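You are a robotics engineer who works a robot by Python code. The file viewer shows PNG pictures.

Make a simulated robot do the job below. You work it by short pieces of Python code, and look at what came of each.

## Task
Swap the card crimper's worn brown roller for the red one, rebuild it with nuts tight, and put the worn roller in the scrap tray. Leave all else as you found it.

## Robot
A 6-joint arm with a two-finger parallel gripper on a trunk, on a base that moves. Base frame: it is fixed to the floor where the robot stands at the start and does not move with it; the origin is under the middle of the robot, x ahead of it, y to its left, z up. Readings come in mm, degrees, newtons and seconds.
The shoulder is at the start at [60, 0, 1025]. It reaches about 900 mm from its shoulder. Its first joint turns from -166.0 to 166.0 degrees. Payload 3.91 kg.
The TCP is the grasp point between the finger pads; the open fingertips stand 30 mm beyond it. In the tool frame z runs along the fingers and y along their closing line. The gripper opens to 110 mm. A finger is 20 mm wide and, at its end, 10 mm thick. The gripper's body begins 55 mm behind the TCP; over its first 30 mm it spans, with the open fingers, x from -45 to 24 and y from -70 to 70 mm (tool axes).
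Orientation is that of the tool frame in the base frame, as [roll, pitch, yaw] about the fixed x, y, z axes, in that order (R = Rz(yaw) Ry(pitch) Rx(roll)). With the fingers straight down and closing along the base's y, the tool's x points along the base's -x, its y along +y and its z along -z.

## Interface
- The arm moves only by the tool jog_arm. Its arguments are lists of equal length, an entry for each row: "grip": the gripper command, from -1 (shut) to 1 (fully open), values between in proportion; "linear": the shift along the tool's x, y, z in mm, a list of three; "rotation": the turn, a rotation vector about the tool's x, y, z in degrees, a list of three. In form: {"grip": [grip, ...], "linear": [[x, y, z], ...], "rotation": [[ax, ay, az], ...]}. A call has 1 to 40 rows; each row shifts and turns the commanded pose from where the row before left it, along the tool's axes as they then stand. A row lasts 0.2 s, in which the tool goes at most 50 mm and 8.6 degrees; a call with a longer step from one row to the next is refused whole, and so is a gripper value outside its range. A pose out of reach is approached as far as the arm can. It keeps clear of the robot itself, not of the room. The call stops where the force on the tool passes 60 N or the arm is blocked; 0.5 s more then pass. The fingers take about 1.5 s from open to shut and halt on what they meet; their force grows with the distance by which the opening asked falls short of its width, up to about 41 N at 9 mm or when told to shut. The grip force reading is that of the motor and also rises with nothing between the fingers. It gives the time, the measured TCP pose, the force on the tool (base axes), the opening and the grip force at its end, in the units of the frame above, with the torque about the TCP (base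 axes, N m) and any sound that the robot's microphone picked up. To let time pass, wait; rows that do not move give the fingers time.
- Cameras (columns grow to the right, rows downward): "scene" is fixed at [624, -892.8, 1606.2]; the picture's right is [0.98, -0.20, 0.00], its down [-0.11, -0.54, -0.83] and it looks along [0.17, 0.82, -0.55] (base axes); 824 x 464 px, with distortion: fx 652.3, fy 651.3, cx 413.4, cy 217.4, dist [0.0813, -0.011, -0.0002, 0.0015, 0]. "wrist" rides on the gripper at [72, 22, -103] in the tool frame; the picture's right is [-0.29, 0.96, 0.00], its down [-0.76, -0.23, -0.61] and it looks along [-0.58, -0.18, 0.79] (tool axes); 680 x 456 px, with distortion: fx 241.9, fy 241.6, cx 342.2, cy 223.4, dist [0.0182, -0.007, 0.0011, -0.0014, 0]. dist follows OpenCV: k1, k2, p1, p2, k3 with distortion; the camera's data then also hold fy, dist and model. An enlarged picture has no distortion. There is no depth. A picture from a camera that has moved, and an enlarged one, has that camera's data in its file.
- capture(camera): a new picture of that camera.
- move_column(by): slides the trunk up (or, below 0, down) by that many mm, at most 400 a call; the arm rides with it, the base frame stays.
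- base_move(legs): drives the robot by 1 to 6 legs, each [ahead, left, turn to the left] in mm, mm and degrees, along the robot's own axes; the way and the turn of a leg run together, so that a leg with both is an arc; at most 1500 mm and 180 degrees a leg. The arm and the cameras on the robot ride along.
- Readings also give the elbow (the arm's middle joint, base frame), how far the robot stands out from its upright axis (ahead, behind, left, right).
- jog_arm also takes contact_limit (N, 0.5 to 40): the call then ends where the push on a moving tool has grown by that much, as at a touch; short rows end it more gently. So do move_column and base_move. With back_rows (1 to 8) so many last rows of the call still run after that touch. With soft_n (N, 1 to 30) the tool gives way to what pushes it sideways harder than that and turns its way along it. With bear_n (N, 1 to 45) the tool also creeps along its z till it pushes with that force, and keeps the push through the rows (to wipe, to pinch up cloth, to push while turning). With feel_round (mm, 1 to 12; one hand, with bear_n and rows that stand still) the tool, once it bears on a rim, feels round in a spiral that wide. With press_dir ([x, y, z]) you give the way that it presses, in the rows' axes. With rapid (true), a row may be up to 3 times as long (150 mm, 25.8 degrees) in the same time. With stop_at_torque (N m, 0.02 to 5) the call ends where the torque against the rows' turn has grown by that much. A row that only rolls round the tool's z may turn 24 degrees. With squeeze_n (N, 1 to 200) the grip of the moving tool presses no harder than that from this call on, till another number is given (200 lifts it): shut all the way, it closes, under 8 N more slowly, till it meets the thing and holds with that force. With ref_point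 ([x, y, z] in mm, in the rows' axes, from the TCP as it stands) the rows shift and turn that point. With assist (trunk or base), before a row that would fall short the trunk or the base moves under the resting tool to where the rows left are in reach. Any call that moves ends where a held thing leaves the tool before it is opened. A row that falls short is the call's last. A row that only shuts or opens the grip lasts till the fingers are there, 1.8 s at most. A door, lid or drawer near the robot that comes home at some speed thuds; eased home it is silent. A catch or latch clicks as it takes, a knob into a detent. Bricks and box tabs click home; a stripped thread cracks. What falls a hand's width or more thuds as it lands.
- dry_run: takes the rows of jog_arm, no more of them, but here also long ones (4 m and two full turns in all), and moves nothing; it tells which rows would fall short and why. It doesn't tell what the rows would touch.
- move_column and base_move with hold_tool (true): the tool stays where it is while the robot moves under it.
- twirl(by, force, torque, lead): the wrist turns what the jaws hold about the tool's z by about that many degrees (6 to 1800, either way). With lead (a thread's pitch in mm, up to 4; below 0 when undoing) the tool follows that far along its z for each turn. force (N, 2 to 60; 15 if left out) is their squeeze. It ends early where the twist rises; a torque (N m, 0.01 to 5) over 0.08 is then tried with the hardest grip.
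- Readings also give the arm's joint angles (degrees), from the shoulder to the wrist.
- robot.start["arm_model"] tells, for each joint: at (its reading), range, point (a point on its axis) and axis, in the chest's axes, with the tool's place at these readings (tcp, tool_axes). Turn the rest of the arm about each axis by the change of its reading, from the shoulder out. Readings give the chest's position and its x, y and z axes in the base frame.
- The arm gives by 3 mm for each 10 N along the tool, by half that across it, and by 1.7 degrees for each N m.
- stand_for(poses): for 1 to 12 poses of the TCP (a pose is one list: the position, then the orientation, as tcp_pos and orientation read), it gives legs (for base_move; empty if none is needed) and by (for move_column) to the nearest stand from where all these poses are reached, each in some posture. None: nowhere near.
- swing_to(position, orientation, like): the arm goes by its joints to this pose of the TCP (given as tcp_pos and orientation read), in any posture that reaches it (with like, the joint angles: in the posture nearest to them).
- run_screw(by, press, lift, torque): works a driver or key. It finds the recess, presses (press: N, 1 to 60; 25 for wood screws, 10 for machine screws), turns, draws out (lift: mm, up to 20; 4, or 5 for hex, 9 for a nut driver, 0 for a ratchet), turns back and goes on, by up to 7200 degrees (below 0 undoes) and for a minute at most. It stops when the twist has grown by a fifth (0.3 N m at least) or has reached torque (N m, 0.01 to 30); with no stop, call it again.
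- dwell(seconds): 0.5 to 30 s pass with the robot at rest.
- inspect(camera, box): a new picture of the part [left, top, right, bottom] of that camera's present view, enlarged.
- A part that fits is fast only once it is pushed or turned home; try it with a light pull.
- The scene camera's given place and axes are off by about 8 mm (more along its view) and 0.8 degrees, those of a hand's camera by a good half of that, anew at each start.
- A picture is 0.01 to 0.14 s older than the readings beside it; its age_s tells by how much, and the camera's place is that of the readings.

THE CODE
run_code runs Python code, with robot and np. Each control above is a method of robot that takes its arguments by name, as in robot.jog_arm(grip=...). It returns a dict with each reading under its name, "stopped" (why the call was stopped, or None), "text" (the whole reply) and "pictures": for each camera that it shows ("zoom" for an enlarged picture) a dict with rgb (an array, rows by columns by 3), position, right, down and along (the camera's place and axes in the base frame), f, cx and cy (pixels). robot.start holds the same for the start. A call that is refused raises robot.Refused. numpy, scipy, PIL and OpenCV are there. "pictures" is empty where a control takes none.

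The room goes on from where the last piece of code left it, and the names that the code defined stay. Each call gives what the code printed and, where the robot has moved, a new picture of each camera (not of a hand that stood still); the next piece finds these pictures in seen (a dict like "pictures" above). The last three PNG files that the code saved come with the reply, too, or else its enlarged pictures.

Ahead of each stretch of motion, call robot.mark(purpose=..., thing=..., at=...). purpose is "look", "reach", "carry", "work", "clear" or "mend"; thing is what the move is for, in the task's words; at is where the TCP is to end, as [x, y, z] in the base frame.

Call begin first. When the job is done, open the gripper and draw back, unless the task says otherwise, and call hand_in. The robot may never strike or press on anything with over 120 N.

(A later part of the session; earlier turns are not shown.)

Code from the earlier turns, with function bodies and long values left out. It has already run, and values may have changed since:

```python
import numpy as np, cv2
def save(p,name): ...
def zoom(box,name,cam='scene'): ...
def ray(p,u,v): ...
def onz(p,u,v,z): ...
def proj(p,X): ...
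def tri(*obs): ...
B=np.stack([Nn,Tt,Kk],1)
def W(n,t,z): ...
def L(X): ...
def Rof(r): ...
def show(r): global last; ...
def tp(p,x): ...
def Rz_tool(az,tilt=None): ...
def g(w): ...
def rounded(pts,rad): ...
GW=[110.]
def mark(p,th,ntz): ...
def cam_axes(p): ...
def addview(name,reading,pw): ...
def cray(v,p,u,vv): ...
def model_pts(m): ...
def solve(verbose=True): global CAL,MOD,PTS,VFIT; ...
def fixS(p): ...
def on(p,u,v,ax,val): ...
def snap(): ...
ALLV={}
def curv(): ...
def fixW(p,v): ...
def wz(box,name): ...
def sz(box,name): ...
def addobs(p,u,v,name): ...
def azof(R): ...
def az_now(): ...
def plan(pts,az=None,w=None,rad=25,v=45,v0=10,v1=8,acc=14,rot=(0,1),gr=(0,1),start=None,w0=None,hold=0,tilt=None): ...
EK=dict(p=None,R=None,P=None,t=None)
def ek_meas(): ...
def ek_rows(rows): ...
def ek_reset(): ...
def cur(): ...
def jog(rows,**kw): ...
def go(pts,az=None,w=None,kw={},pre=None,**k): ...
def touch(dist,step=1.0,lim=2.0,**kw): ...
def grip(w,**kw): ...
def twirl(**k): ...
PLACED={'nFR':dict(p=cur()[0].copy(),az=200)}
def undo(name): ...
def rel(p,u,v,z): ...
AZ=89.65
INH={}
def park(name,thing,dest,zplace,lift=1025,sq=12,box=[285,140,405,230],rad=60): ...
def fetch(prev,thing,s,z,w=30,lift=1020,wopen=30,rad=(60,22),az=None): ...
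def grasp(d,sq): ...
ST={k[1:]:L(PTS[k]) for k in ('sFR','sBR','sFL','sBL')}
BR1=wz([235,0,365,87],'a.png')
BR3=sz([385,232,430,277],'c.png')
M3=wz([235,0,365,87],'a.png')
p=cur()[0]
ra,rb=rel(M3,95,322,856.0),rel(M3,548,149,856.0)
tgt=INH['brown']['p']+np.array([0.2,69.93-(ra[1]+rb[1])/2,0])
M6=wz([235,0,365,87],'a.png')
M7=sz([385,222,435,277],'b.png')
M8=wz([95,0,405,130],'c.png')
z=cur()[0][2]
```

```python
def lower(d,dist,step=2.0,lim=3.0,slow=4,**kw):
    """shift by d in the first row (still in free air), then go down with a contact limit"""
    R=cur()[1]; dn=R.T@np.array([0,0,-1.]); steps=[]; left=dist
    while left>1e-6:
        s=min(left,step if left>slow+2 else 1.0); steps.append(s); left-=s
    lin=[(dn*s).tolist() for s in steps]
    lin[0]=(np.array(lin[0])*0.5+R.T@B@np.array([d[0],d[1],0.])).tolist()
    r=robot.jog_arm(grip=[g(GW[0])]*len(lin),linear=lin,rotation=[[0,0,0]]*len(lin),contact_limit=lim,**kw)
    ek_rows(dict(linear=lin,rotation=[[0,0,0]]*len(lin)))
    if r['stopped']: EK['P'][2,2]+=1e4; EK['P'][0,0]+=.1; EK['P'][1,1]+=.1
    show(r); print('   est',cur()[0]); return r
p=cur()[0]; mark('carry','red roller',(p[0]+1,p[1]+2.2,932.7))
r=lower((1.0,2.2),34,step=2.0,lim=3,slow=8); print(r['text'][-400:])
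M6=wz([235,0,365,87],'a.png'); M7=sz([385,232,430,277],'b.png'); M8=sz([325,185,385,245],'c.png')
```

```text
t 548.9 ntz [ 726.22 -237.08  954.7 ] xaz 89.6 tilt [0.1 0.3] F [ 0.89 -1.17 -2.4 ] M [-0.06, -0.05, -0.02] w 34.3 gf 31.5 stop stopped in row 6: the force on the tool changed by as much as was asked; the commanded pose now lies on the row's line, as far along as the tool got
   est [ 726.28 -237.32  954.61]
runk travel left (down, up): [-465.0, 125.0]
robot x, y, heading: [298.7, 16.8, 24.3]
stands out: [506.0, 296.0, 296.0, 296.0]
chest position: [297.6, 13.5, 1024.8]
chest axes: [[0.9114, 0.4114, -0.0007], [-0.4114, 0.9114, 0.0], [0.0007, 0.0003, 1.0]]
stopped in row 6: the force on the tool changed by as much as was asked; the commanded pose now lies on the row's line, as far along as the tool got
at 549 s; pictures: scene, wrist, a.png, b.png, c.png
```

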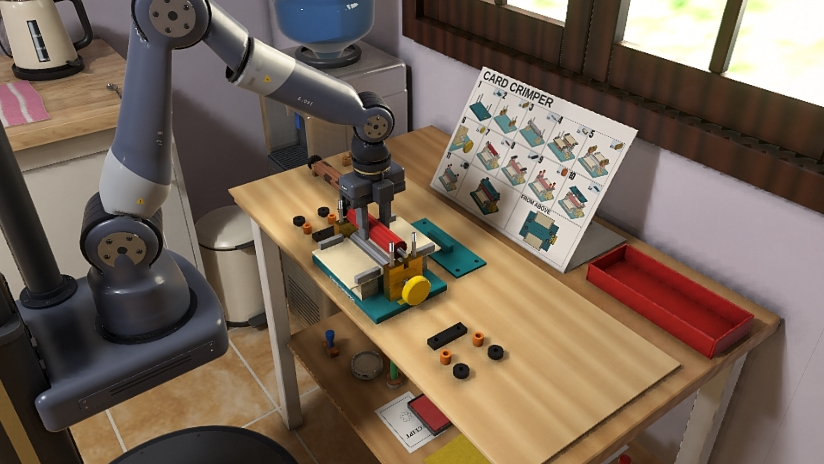

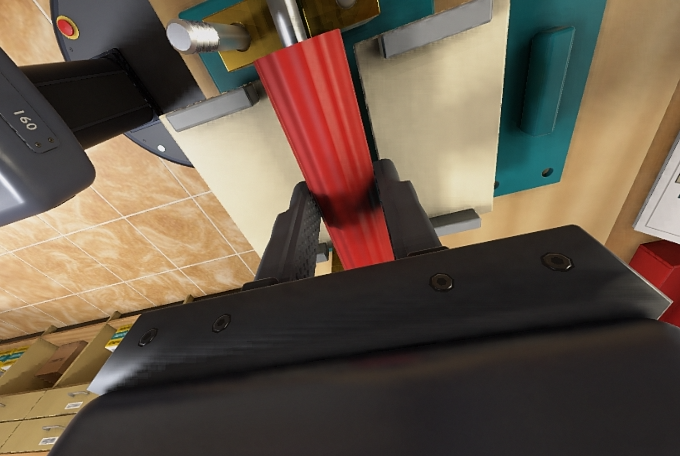

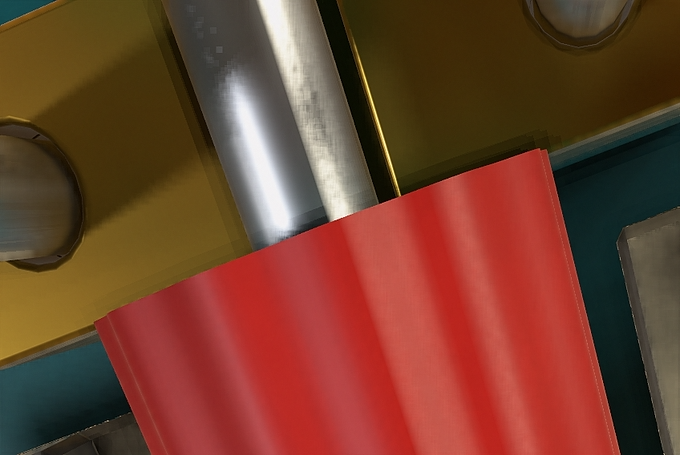

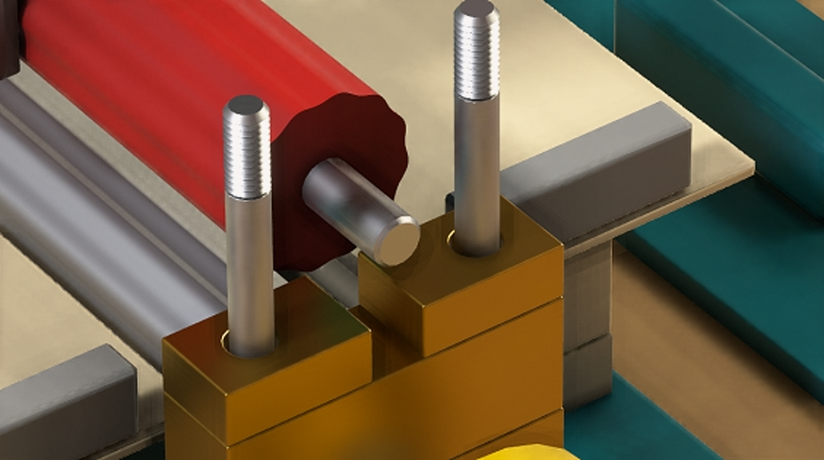

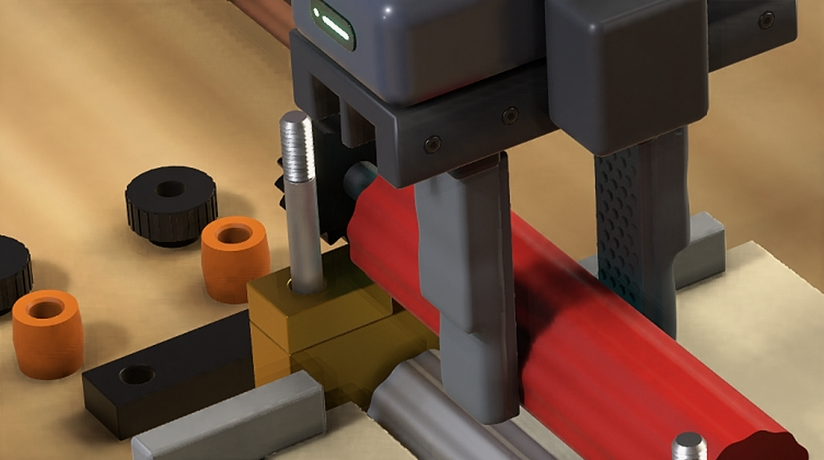

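```python
z=cur()[0][2]
print('block edge now',rel(M6,0,361,918.3),rel(M6,555,157,918.3),rel(M6,680,109,918.3),'roller end',rel(M6,95,322,z-19.7),rel(M6,548,149,z-19.7))
print('axle end now',on(M7,400,243,2,z-19.7),' brown',on(BR3,400,352,2,912.9))
r=show(robot.dwell(seconds=0.5)); print(r['mean force'])
M9=wz([215,10,365,110],'a.png'); N1=sz([382,232,412,262],'b.png'); N2=sz([335,200,365,232],'c.png')
```

```text
block edge now [-32.22  69.45 -36.31] [ 18.65  68.39 -36.31] [ 29.09  68.3  -36.31] roller end [-17.69  69.02 -19.7 ] [ 18.2   68.61 -19.7 ]
axle end now [ 724.37 -339.92  934.91]  brown [ 723.2  -341.13  912.9 ]
t 549.4 ntz [ 726.27 -236.99  954.7 ] xaz 89.6 tilt [0.1 0.3] F [ 0.41 -1.51 -3.2 ] M [-0.05, 0.02, -0.01] w 34.3 gf 32.1 stop None
[0.84, -0.81, -2.66]
at 549 s; pictures: scene, wrist, a.png, b.png, c.png
```

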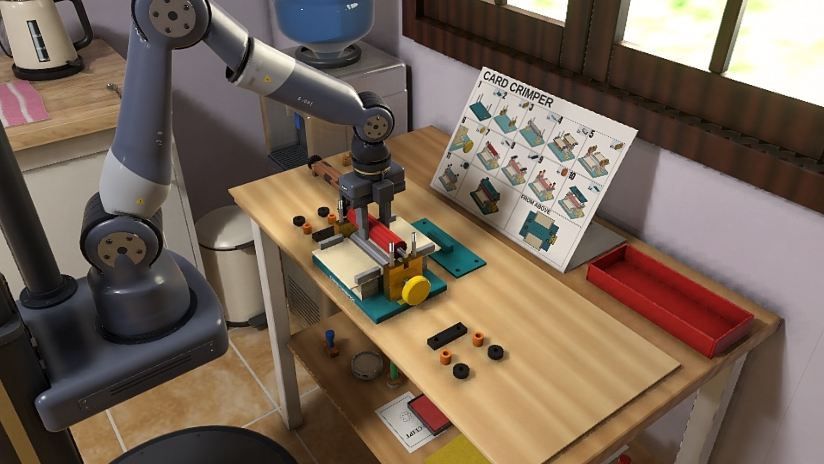

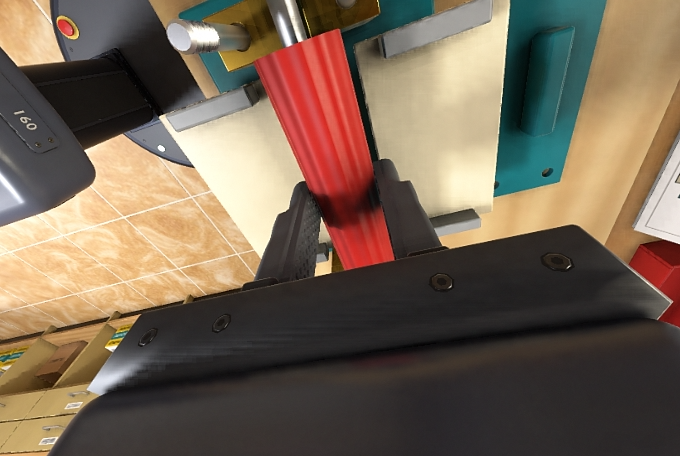

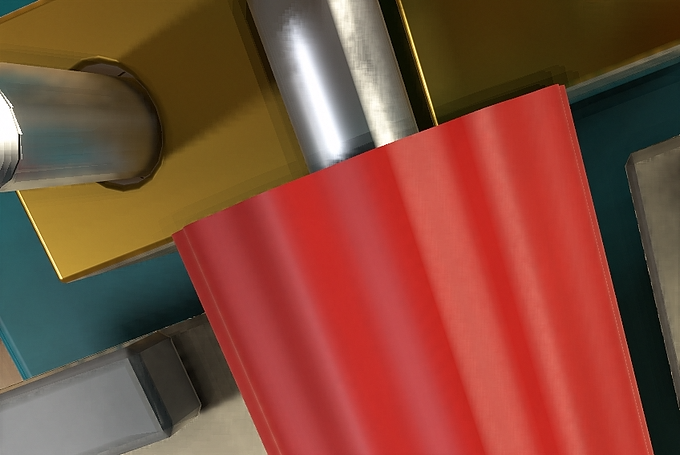

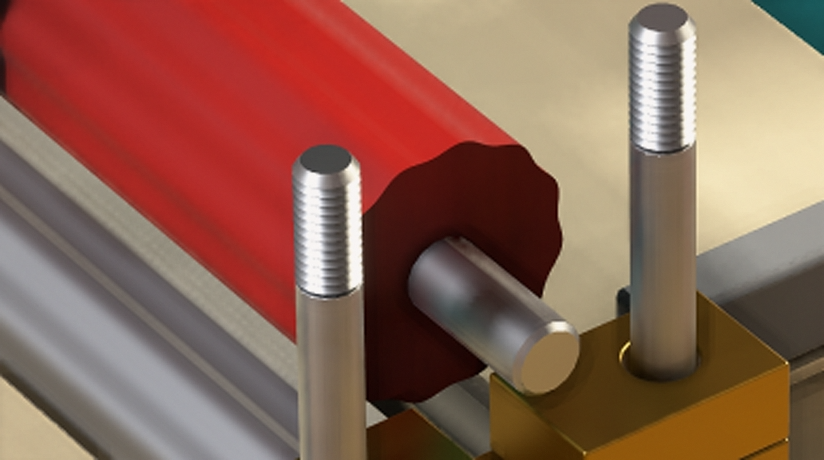

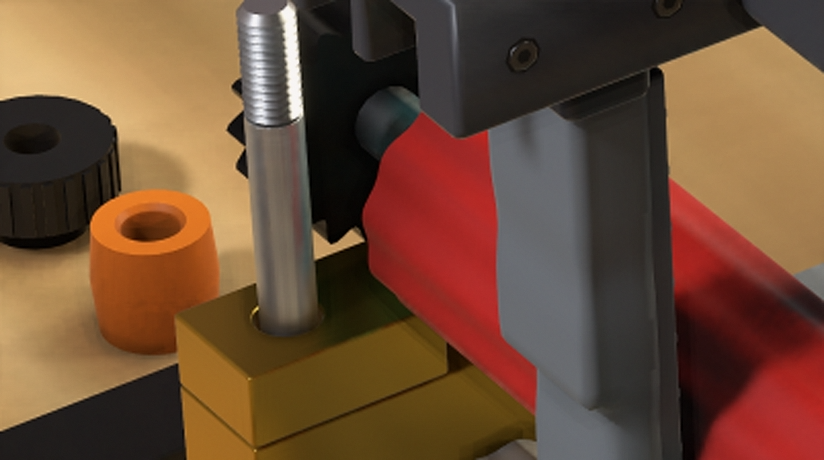

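```python
p=cur()[0]; mark('carry','red roller',(p[0]-.5,p[1]-1.2,932.7))
r=go([(p[0]-0.5,p[1]-1.2,p[2]+0.4)])
r=lower((0,0),26,step=2.0,lim=3,slow=8)
M6=wz([235,0,365,87],'a.png'); M7=sz([385,232,430,277],'b.png'); M8=sz([325,185,385,245],'c.png')
```

```text
t 550.6 ntz [ 724.64 -237.68  954.4 ] xaz 89.6 tilt [0.  0.3] F [ 0.94 -0.1  -3.1 ] M [-0.03, 0.03, -0.03] w 34.3 gf 31.1 stop None
   rows 1 est [ 725.68 -238.47  954.9 ] innov [-0.71  0.26 -0.31  0.04  0.07  0.04]
t 554.5 ntz [ 726.31 -235.91  932.1 ] xaz 89.6 tilt [0.  0.3] F [ 0.38  0.6  -1.5 ] M [-0.03, 0.0, 0.02] w 34.3 gf 31.4 stop stopped in row 17: the force on the tool changed by as much as was asked; the commanded pose now lies on the row's line, as far along as the tool got
   est [ 725.89 -237.73  932.77]
at 554 s; pictures: scene, wrist, a.png, b.png, c.png
```

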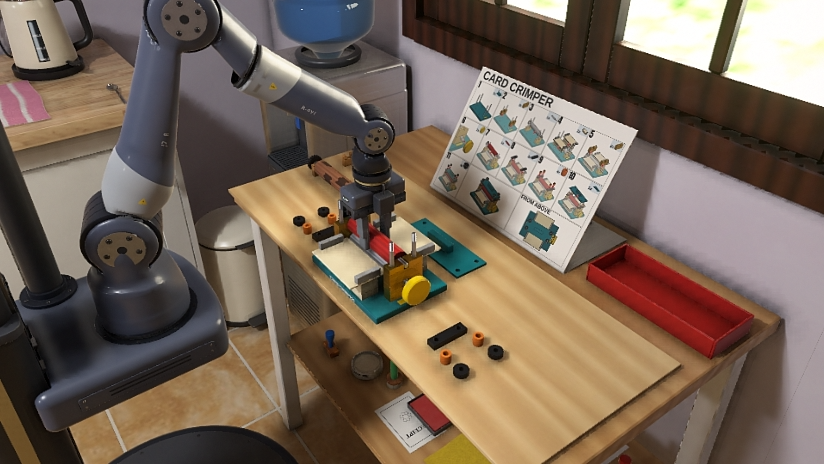

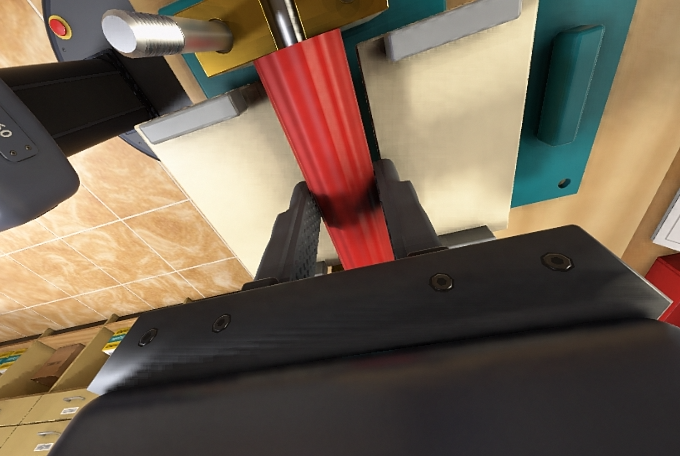

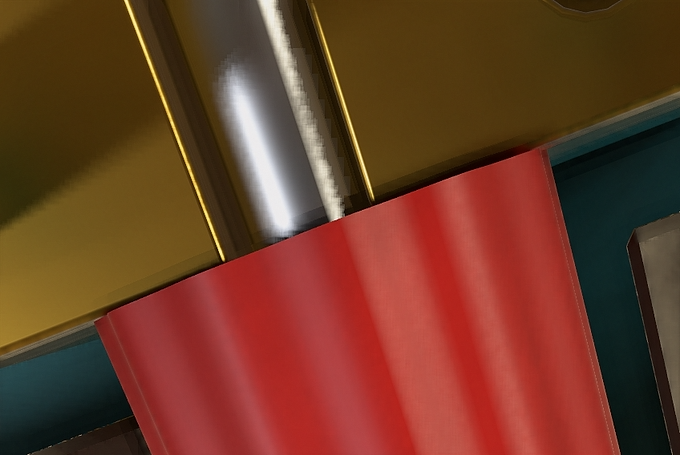

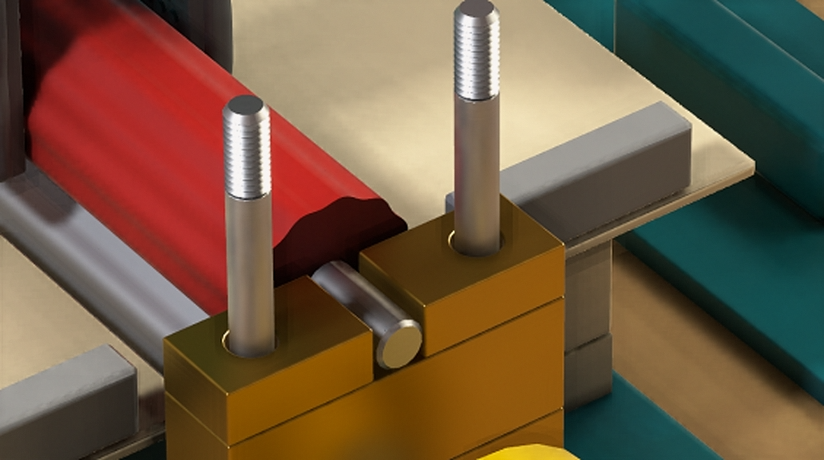

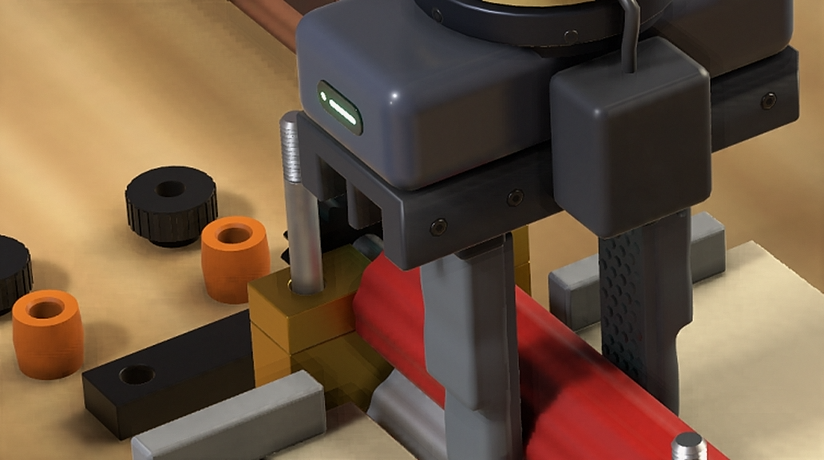

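```python
q=PLACED['cL']['p']
p=cur()[0]; mark('clear','red roller',(p[0],p[1],p[2]+40)); grip(50)
M7=sz([385,232,430,277],'b.png')
p=cur()[0]; mark('reach','left cap',q)
r=go([(p[0],p[1],1022),(q[0],q[1],1022),(q[0],q[1],q[2])],AZ,w=84,rad=[24,35],v1=5,gr=(.2,.6))
D2=wz([240,120,450,260],'a.png'); M8=sz([325,185,385,245],'c.png')
```

```text
t 555.1 ntz [ 726.14 -236.06  932.4 ] xaz 89.6 tilt [0.  0.3] F [-0.58 -0.07  0.3 ] M [-0.03, 0.01, 0.02] w 50.7 gf 0.1 stop None
   rows 1 est [ 725.94 -237.47  932.92] innov [0.17 0.81 0.31 0.03 0.09 0.02]
t 557.9 ntz [721.04 -67.93 859.4 ] xaz 89.5 tilt [ 0.2 -0.2] F [ 0.94  0.12 -0.2 ] M [-0.01, -0.0, 0.01] w 84.3 gf 0.1 stop None
   rows 12 est [721.66 -68.12 860.32] innov [-0.64 -0.09 -1.53 -0.14 -0.28 -0.14]
at 558 s; pictures: scene, wrist, b.png, a.png, c.png
```

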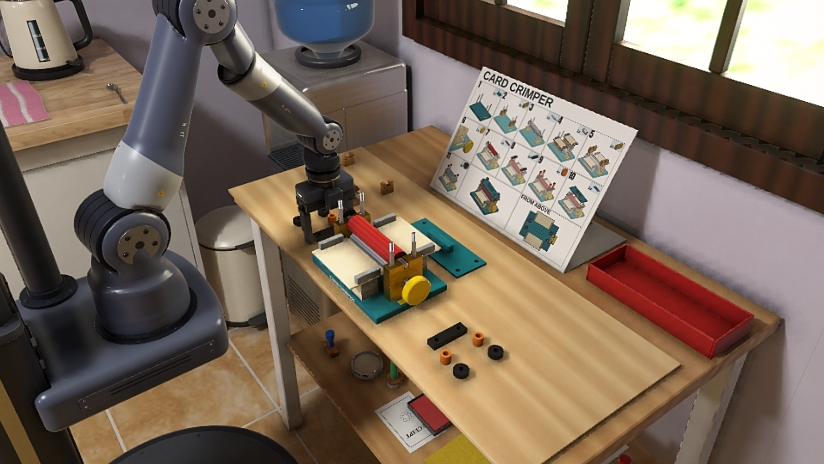

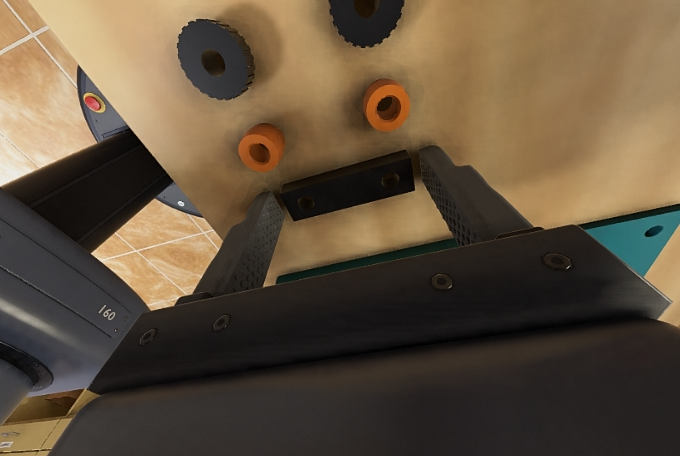

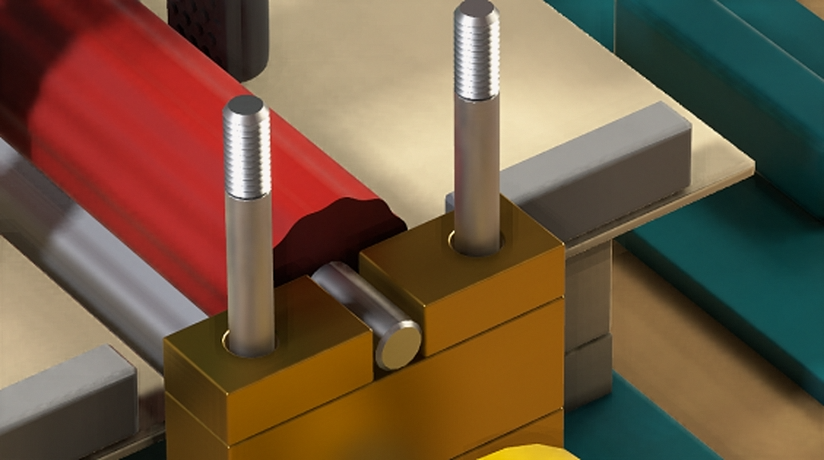

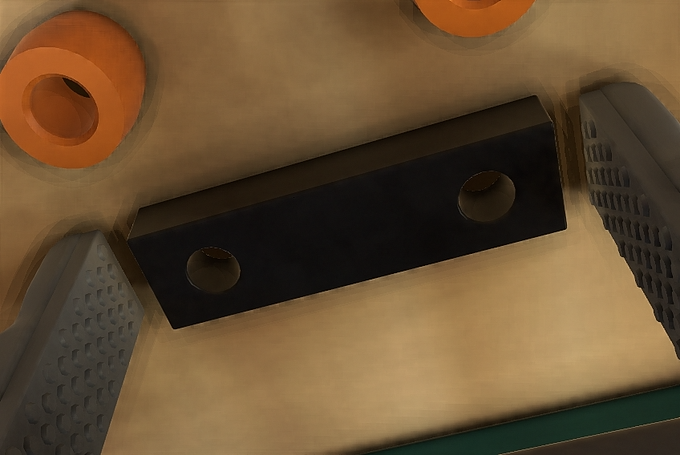

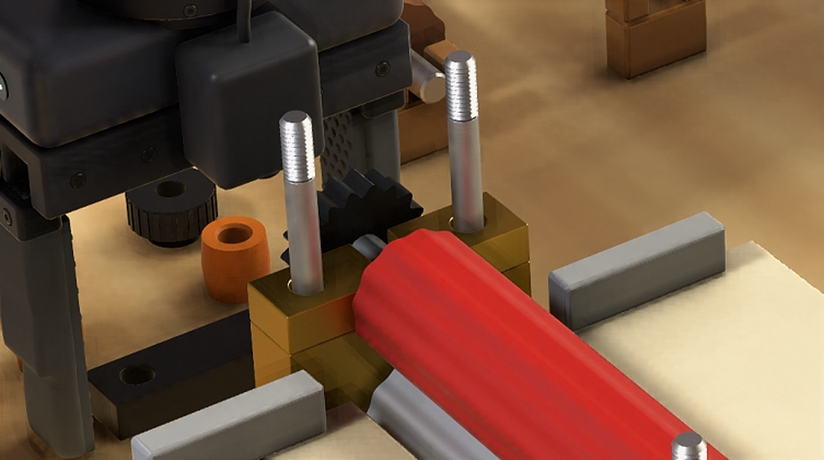

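```python
r=grasp([0.6,0,0.5],20)
p=cur()[0]; D3=wz([240,120,450,260],'a.png')
CL_=(ST['FL']+ST['BL'])/2; CR_=(ST['FR']+ST['BR'])/2
print(CL_,INH['cL']['p'])
tg=INH['cL']['p']+[-0.3,0.3,0]
mark('carry','left cap',tg)
r=go([(p[0],p[1],1022),(tg[0],tg[1],1022),(tg[0],tg[1],1002)],AZ,rad=[35,14],v0=6,v1=4,acc=11)
D4=wz([240,110,450,250],'b.png'); M8=sz([320,165,385,235],'c.png')
```

```text
t 559.0 ntz [722.14 -67.44 861.7 ] xaz 89.9 tilt [ 0.2 -0.3] F [-0.37  0.39 -0.3 ] M [-0.02, -0.04, -0.04] w 71.3 gf 19.5 stop None
   rows 2 est [722.33 -67.99 860.9 ] innov [ 0.25  0.38  0.26 -0.19 -0.18  0.29]
[ 726.01 -158.41  966.94] [ 726.3  -158.96  949.89]
t 561.6 ntz [ 725.34 -159.15 1002.4 ] xaz 89.9 tilt [0.1 0.1] F [-0.38  0.61  0.8 ] M [0.02, 0.0, 0.0] w 71.2 gf 19.5 stop None
   rows 10 est [ 725.55 -158.74 1001.99] innov [-0.89 -0.15 -0.02  0.04 -0.04  0.25]
at 562 s; pictures: scene, wrist, a.png, b.png, c.png
```

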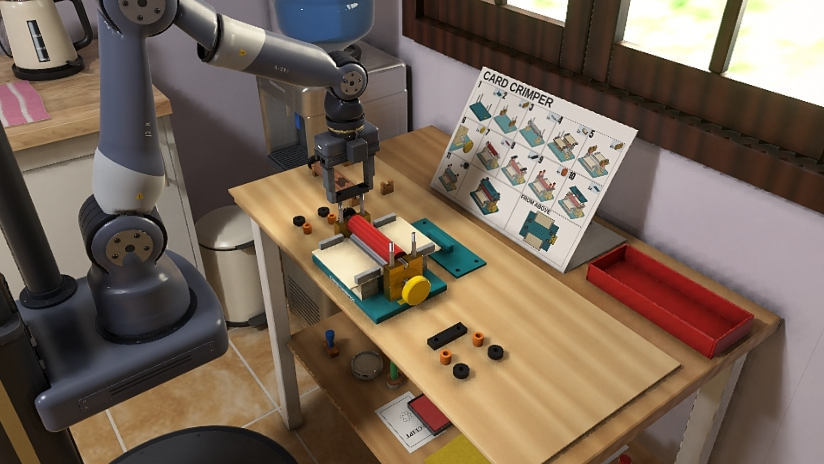

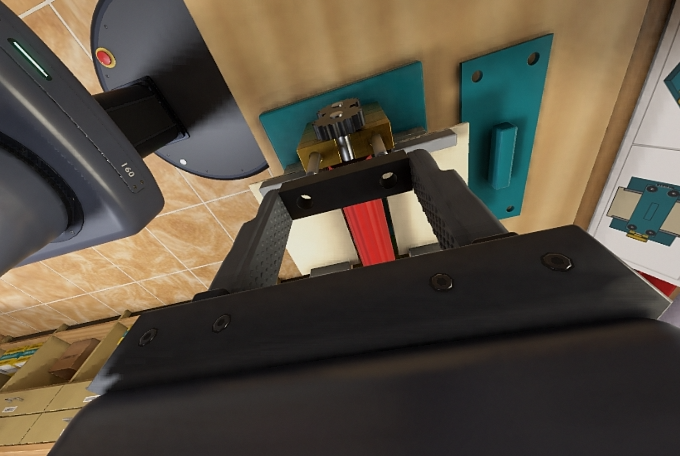

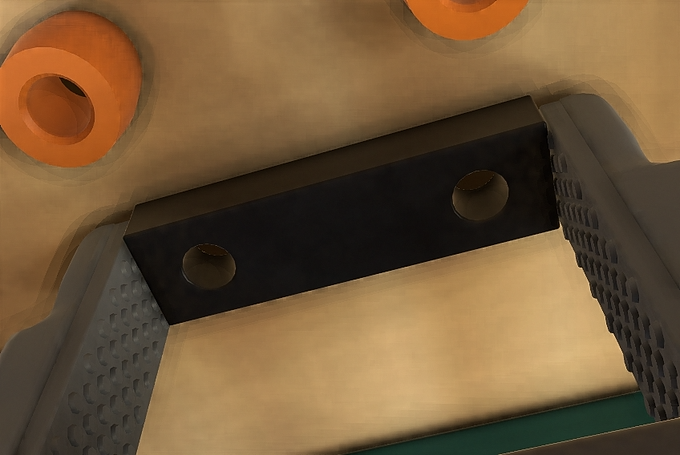

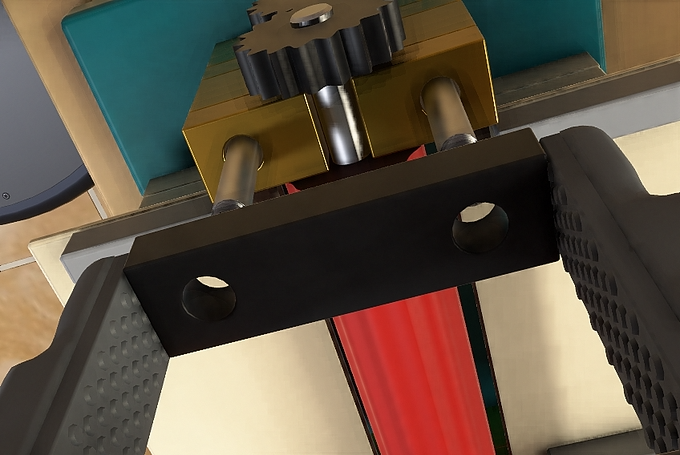

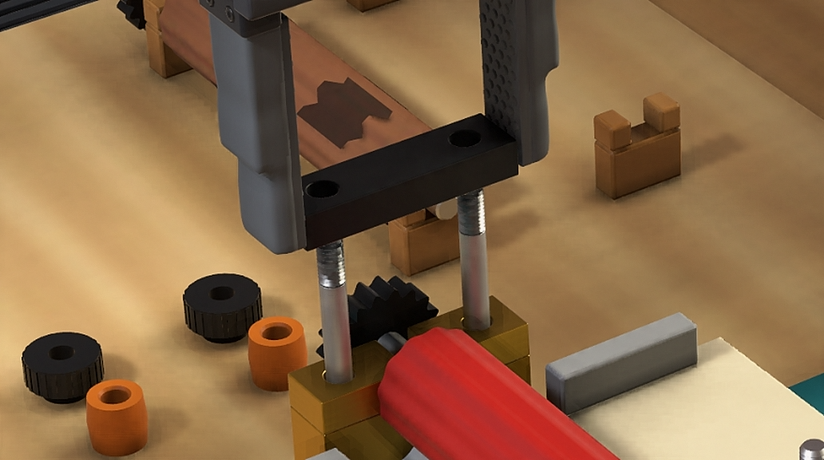

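```python
def tri2(pw,uw,ps,us):
    X,e=tri((pw,*uw),(ps,*us)); return L(X),e
for a,b,s in [((209,299),(322,189),'FL'),((481,227),(464,138),'BL')]:
    X,e=tri2(D4,a,M8,b); print(s,X,e,'stud-hole',(ST[s]-X))
print('stud bases',on(D4,243,155,2,918.3),on(D4,441,96,2,918.3), 'scene',on(M8,339,375,2,918.3),on(M8,477,321,2,918.3))
G6=wz([305,90,380,170],'a.png')
```

```text
FL [ 701.33 -157.72  981.01] [0.3, 0.3] stud-hole [  0.64  -0.55 -14.07]
BL [ 749.37 -157.83  980.79] [0.2, 0.2] stud-hole [  0.68  -0.72 -13.85]
stud bases [ 701.89 -157.07  918.3 ] [ 749.95 -157.06  918.3 ] scene [ 701.48 -159.53  918.3 ] [ 749.51 -159.37  918.3 ]
at 562 s; pictures: a.png
```

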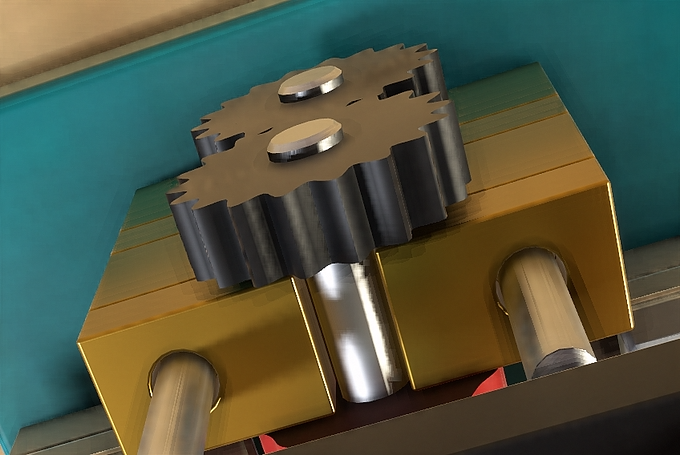

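```python
def slide(d,steps,lim=3.0,**kw):
    R=cur()[1]; dn=R.T@np.array([0,0,-1.])
    lin=[(dn*s).tolist() for s in steps]
    lin[0]=(np.array(lin[0])+R.T@B@np.array([d[0],d[1],0.])).tolist()
    r=robot.jog_arm(grip=[g(GW[0])]*len(lin),linear=lin,rotation=[[0,0,0]]*len(lin),contact_limit=lim,**kw)
    ek_rows(dict(linear=lin,rotation=[[0,0,0]]*len(lin)))
    if r['stopped']: EK['P'][2,2]+=1e4; EK['P'][0,0]+=.1; EK['P'][1,1]+=.1
    show(r); print('   est',cur()[0]); return r
mark('carry','left cap',(726,-158.7,949.9))
r=slide((0.5,0),[0.5,1.5,1.5,2,3]+[4.5]*6+[3,3,3,2.5,2,1.5,1,1,1,1,1],lim=4)
D4=wz([240,120,450,260],'b.png'); M8=sz([315,180,385,250],'c.png')
```

```text
t 566.3 ntz [ 726.95 -158.02  951.6 ] xaz 89.9 tilt [ 0.1 -0. ] F [-2.18 -1.43  0.5 ] M [-0.04, 0.02, 0.03] w 71.2 gf 20.1 stop stopped in row 21: the force on the tool changed by as much as was asked; the commanded pose now lies on the row's line, as far along as the tool got
   est [ 726.49 -158.72  951.  ]
at 566 s; pictures: scene, wrist, b.png, c.png
```

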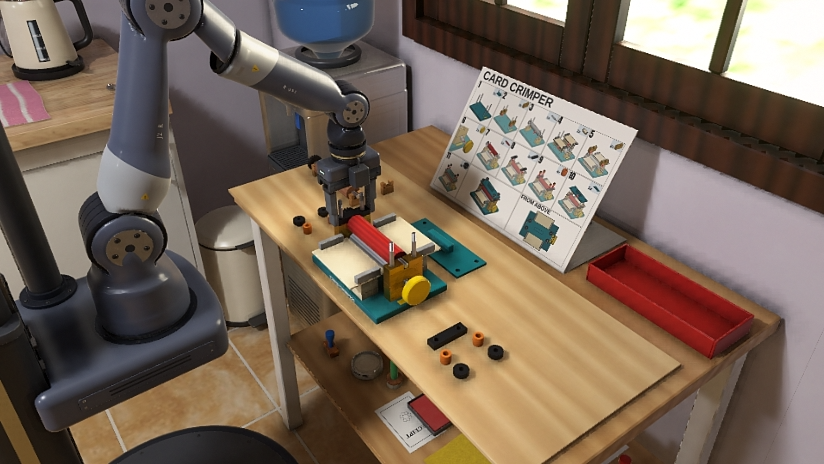

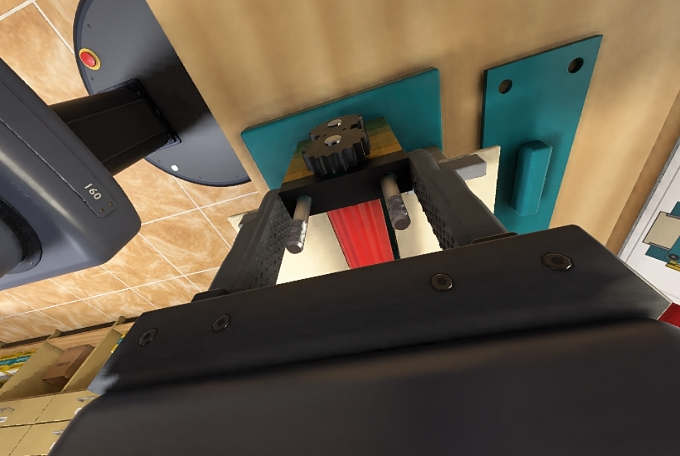

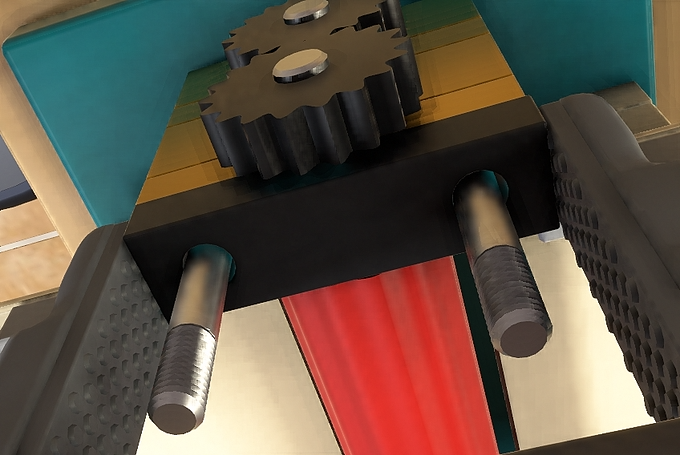

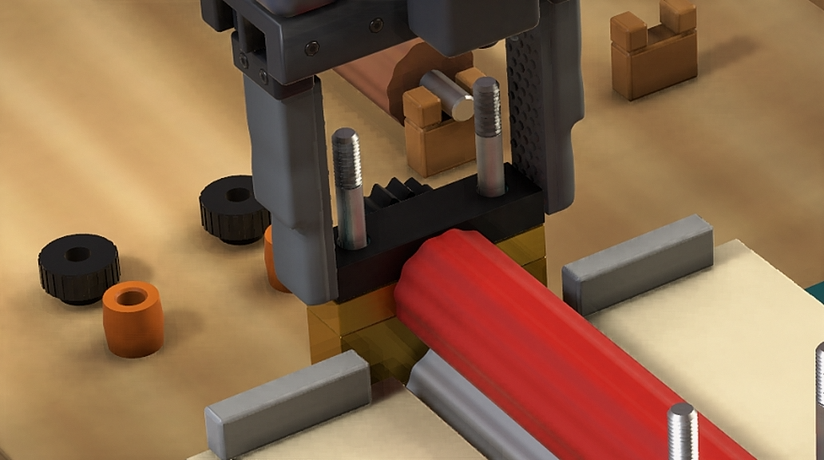

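```python
q=PLACED['cR']['p']
r=fetch('left cap','right cap',q,q[2]+0.3,w=84,wopen=84,lift=1022,rad=(26,50))
D2=wz([240,120,450,260],'a.png')
r=grasp([0,0,0],20)
p=cur()[0]; D3=wz([240,120,450,260],'a.png')
tg=INH['cR']['p']+[0.5,-0.2,0]
mark('carry','right cap',tg)
r=go([(p[0],p[1],1022),(tg[0],tg[1],1022),(tg[0],tg[1],1002)],AZ,rad=[50,14],v0=6,v1=4,acc=11)
D4=wz([240,110,450,250],'b.png'); M8=sz([370,205,435,275],'c.png')
```

```text
t 566.9 ntz [ 727.41 -158.45  949.3 ] xaz 89.9 tilt [ 0.1 -0. ] F [0.58 0.07 0.6 ] M [-0.01, 0.02, 0.02] w 84.2 gf 0.1 stop None
   rows 1 est [ 727.06 -158.6   950.72] innov [ 1.58  0.35 -0.56 -0.06 -0.07  0.12]
t 570.3 ntz [ 723.38 -455.41  858.8 ] xaz 89.4 tilt [-0.  0.] F [0.53 0.2  0.8 ] M [0.0, 0.01, -0.02] w 84.2 gf 0.0 stop None
   rows 15 est [ 723.93 -455.38  860.34] innov [-0.9   0.05 -1.28 -0.02  0.02 -0.27]
t 571.4 ntz [ 725.33 -456.18  859.6 ] xaz 89.4 tilt [-0.1  0. ] F [ 0.55 -0.25 -0.2 ] M [0.0, -0.01, -0.02] w 71.8 gf 20.2 stop None
   rows 2 est [ 724.16 -455.88  859.95] innov [ 0.56 -1.2  -0.92 -0.05  0.11 -0.15]
t 573.9 ntz [ 725.31 -326.49 1002.9 ] xaz 89.9 tilt [ 0. -0.] F [-0.05  0.13 -0.5 ] M [-0.01, 0.0, 0.0] w 71.7 gf 19.9 stop None
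   rows 11 est [ 725.64 -326.98 1002.3 ] innov [-0.31  0.53  0.52 -0.04  0.05  0.26]
at 574 s; pictures: scene, wrist, a.png, b.png, c.png
```

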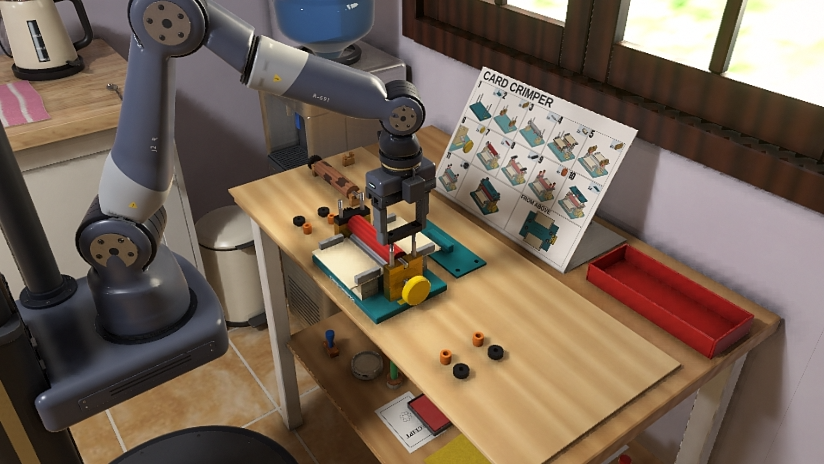

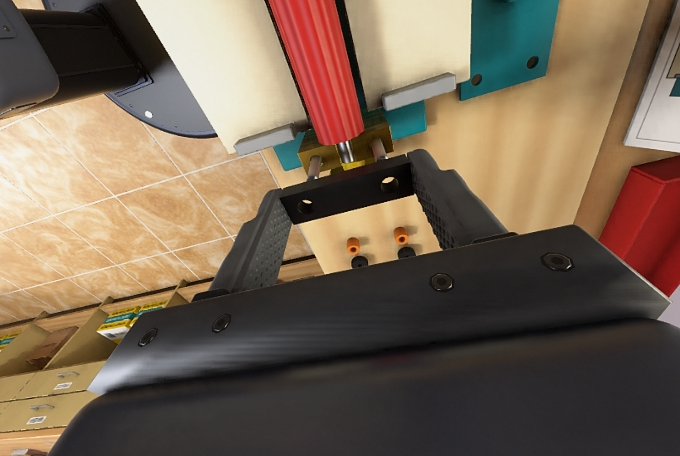

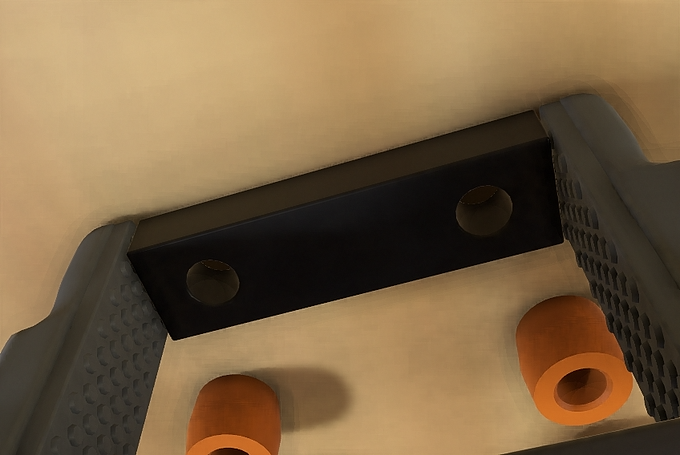

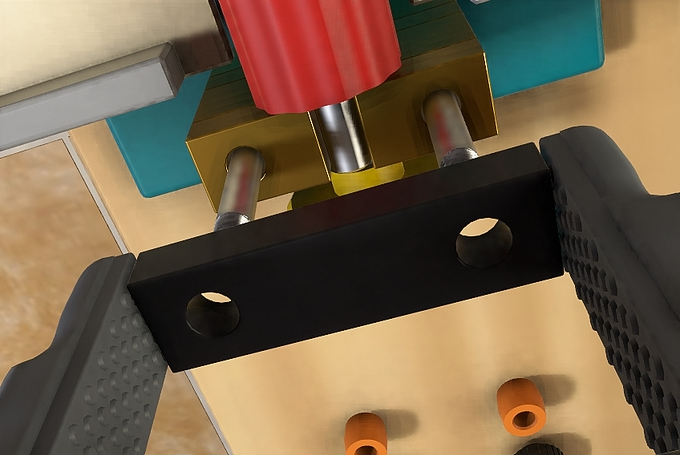

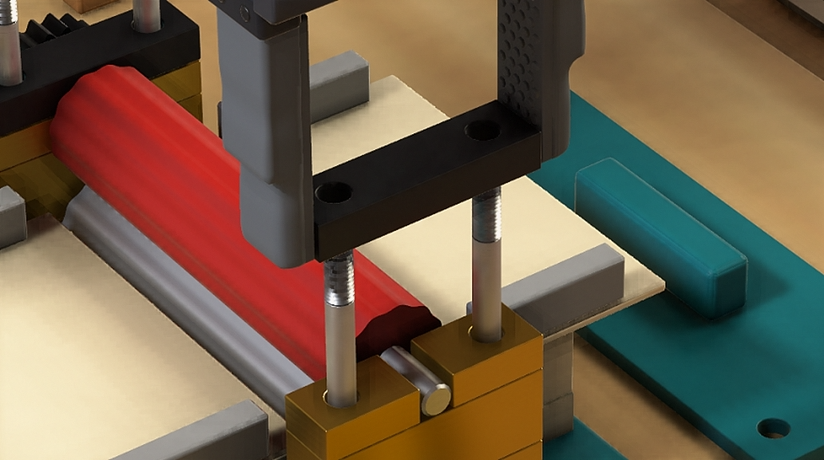

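```python
for a,b,c,d,s in [((213,314),(334,192),(245,165),(341,398),'FR'),((484,243),(483,129),(442,107),(487,333),'BR')]:
    X,e=tri2(D4,a,M8,b); Y,f=tri2(D4,c,M8,d); print(s,X,e,'stud-hole',(ST[s]-X),'base',Y,f,Y-X)
```

```text
FR [ 701.39 -327.58  983.3 ] [0.2, 0.2] stud-hole [ -0.39  -0.41 -16.36] base [ 701.22 -328.17  917.1 ] [0.1, 0.1] [ -0.16  -0.59 -66.2 ]
BR [ 749.25 -327.4   983.47] [0.2, 0.2] stud-hole [ -0.18  -0.86 -16.53] base [ 749.74 -328.13  916.97] [0.3, 0.3] [  0.49  -0.73 -66.5 ]
at 574 s; pictures: none, as the robot has not moved
```

```python
mark('carry','right cap',(725.6,-327.7,947.8))
r=slide((0,-0.7),[1,2,2,2,3]+[4.5]*6+[3.5,3,3,2.5,2,1.5,1,1,1,1,1],lim=4)
D4=wz([240,120,450,260],'b.png'); M8=sz([370,225,440,295],'c.png')
```

```text
t 578.8 ntz [ 725.87 -327.18  948.7 ] xaz 89.9 tilt [0.  0.1] F [-0.89 -0.26  0.6 ] M [0.02, -0.05, 0.03] w 71.7 gf 19.2 stop stopped in row 22: the force on the tool changed by as much as was asked; the commanded pose now lies on the row's line, as far along as the tool got
   est [ 725.76 -327.64  948.13]
at 579 s; pictures: scene, wrist, b.png, c.png
```

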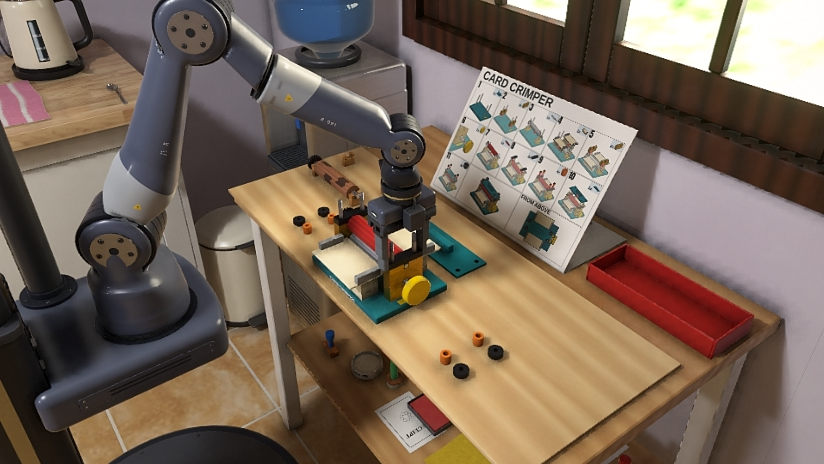

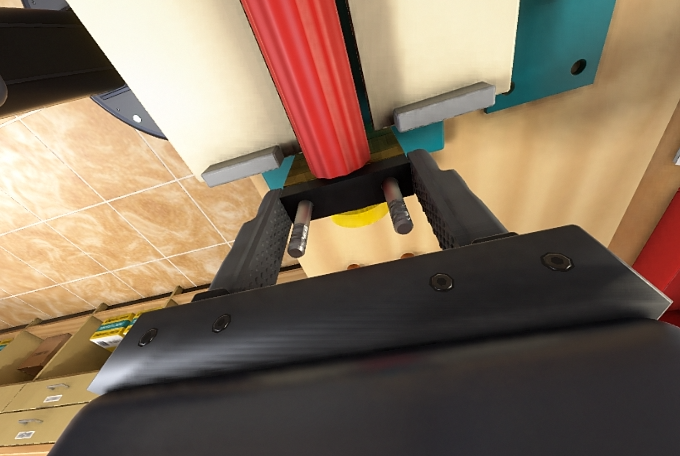

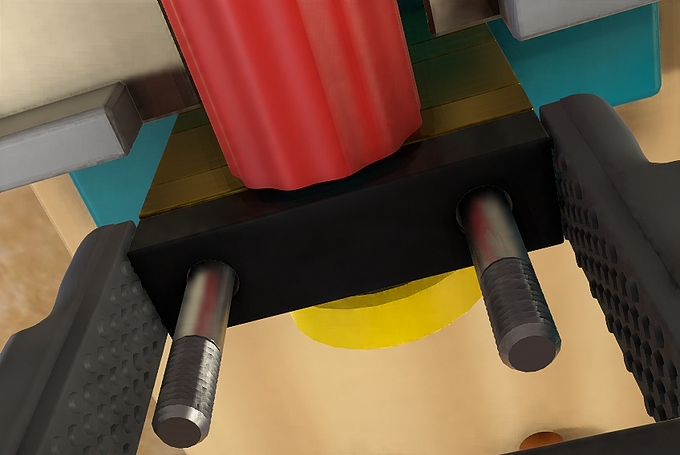

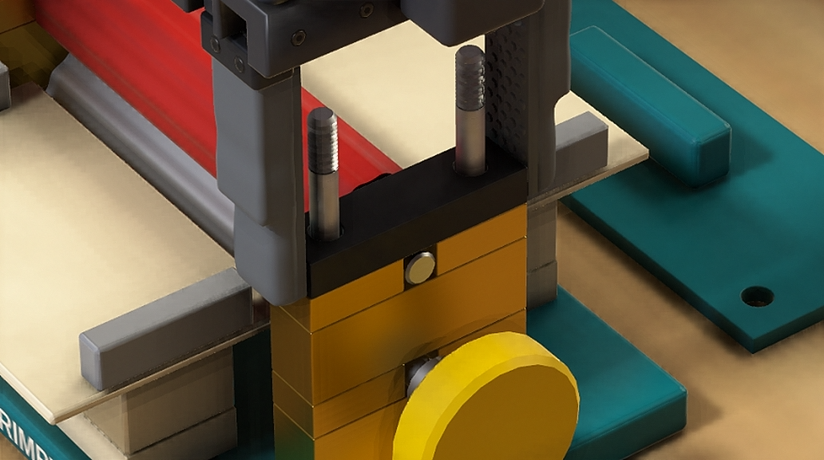

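```python
def fetch(prev,thing,s,z,w=30,lift=1020,wopen=30,rad=(60,22),az=None,rot=(0,1)):
    p=cur()[0]; mark('clear',prev,(p[0],p[1],p[2]+40)); grip(wopen,squeeze_n=200)
    p=cur()[0]; mark('reach',thing,(s[0],s[1],z))
    return go([(p[0],p[1],lift),(s[0],s[1],lift),(s[0],s[1],z)],AZ if az is None else az,w=w,rad=list(rad),v1=6,gr=(.25,.7),rot=rot)
SB={'R':[370,205,435,275],'L':[320,165,385,235]}
def bring_spacer(prev,k,wopen,lift0=1018):
    global D3,D4,M8
    q=PLACED['s'+k]['p']
    fetch(prev,'spacer',q,863.0,w=30,wopen=wopen,lift=lift0,rad=(22,50))
    grasp([0,0,0],12)
    p=cur()[0]; D3=wz([285,140,405,230],'a.png')
    tg=ST[k].copy(); tg[1]+=INH['s'+k]['p'][1]-ST[k][1]; tg[2]=962.5
    mark('carry','spacer',tg)
    go([(p[0],p[1],1024),(tg[0],tg[1],1024),(tg[0],tg[1],1004)],AZ,rad=[50,14],v0=6,v1=4,acc=11)
    D4=wz([285,125,405,215],'b.png'); M8=sz(SB[k[1]],'c.png')
bring_spacer('right cap','FR',84)
```

```text
t 579.5 ntz [ 725.61 -327.51  948.6 ] xaz 89.9 tilt [0.  0.1] F [-0.12  0.71 -1.3 ] M [-0.02, -0.02, 0.0] w 84.7 gf 0.0 stop None
   rows 1 est [ 725.71 -327.75  948.11] innov [-0.11 -0.31 -0.05  0.02  0.04  0.11]
t 582.4 ntz [ 688.58 -496.06  861.1 ] xaz 89.4 tilt [0.1 0.1] F [-0.25 -0.55 -0.3 ] M [-0.0, -0.01, 0.03] w 29.7 gf 0.0 stop None
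   rows 12 est [ 689.1  -495.89  861.97] innov [-1.02 -0.49 -1.71  0.1  -0.09 -0.23]
t 583.8 ntz [ 689.02 -496.04  861.5 ] xaz 89.5 tilt [0.  0.2] F [-0.97  0.77  2.4 ] M [0.01, -0.02, -0.02] w 19.0 gf 10.3 stop None
   rows 2 est [ 689.03 -495.91  861.7 ] innov [-0.17 -0.08 -0.68  0.04  0.14 -0.01]
t 586.8 ntz [ 700.76 -327.1  1005.2 ] xaz 89.5 tilt [0.  0.2] F [-0.34  0.7   0.5 ] M [0.01, 0.0, 0.02] w 19.1 gf 10.6 stop None
   rows 12 est [ 700.89 -327.92 1004.87] innov [-0.22  0.42  1.39  0.09  0.09 -0.15]
at 587 s; pictures: scene, wrist, a.png, b.png, c.png
```

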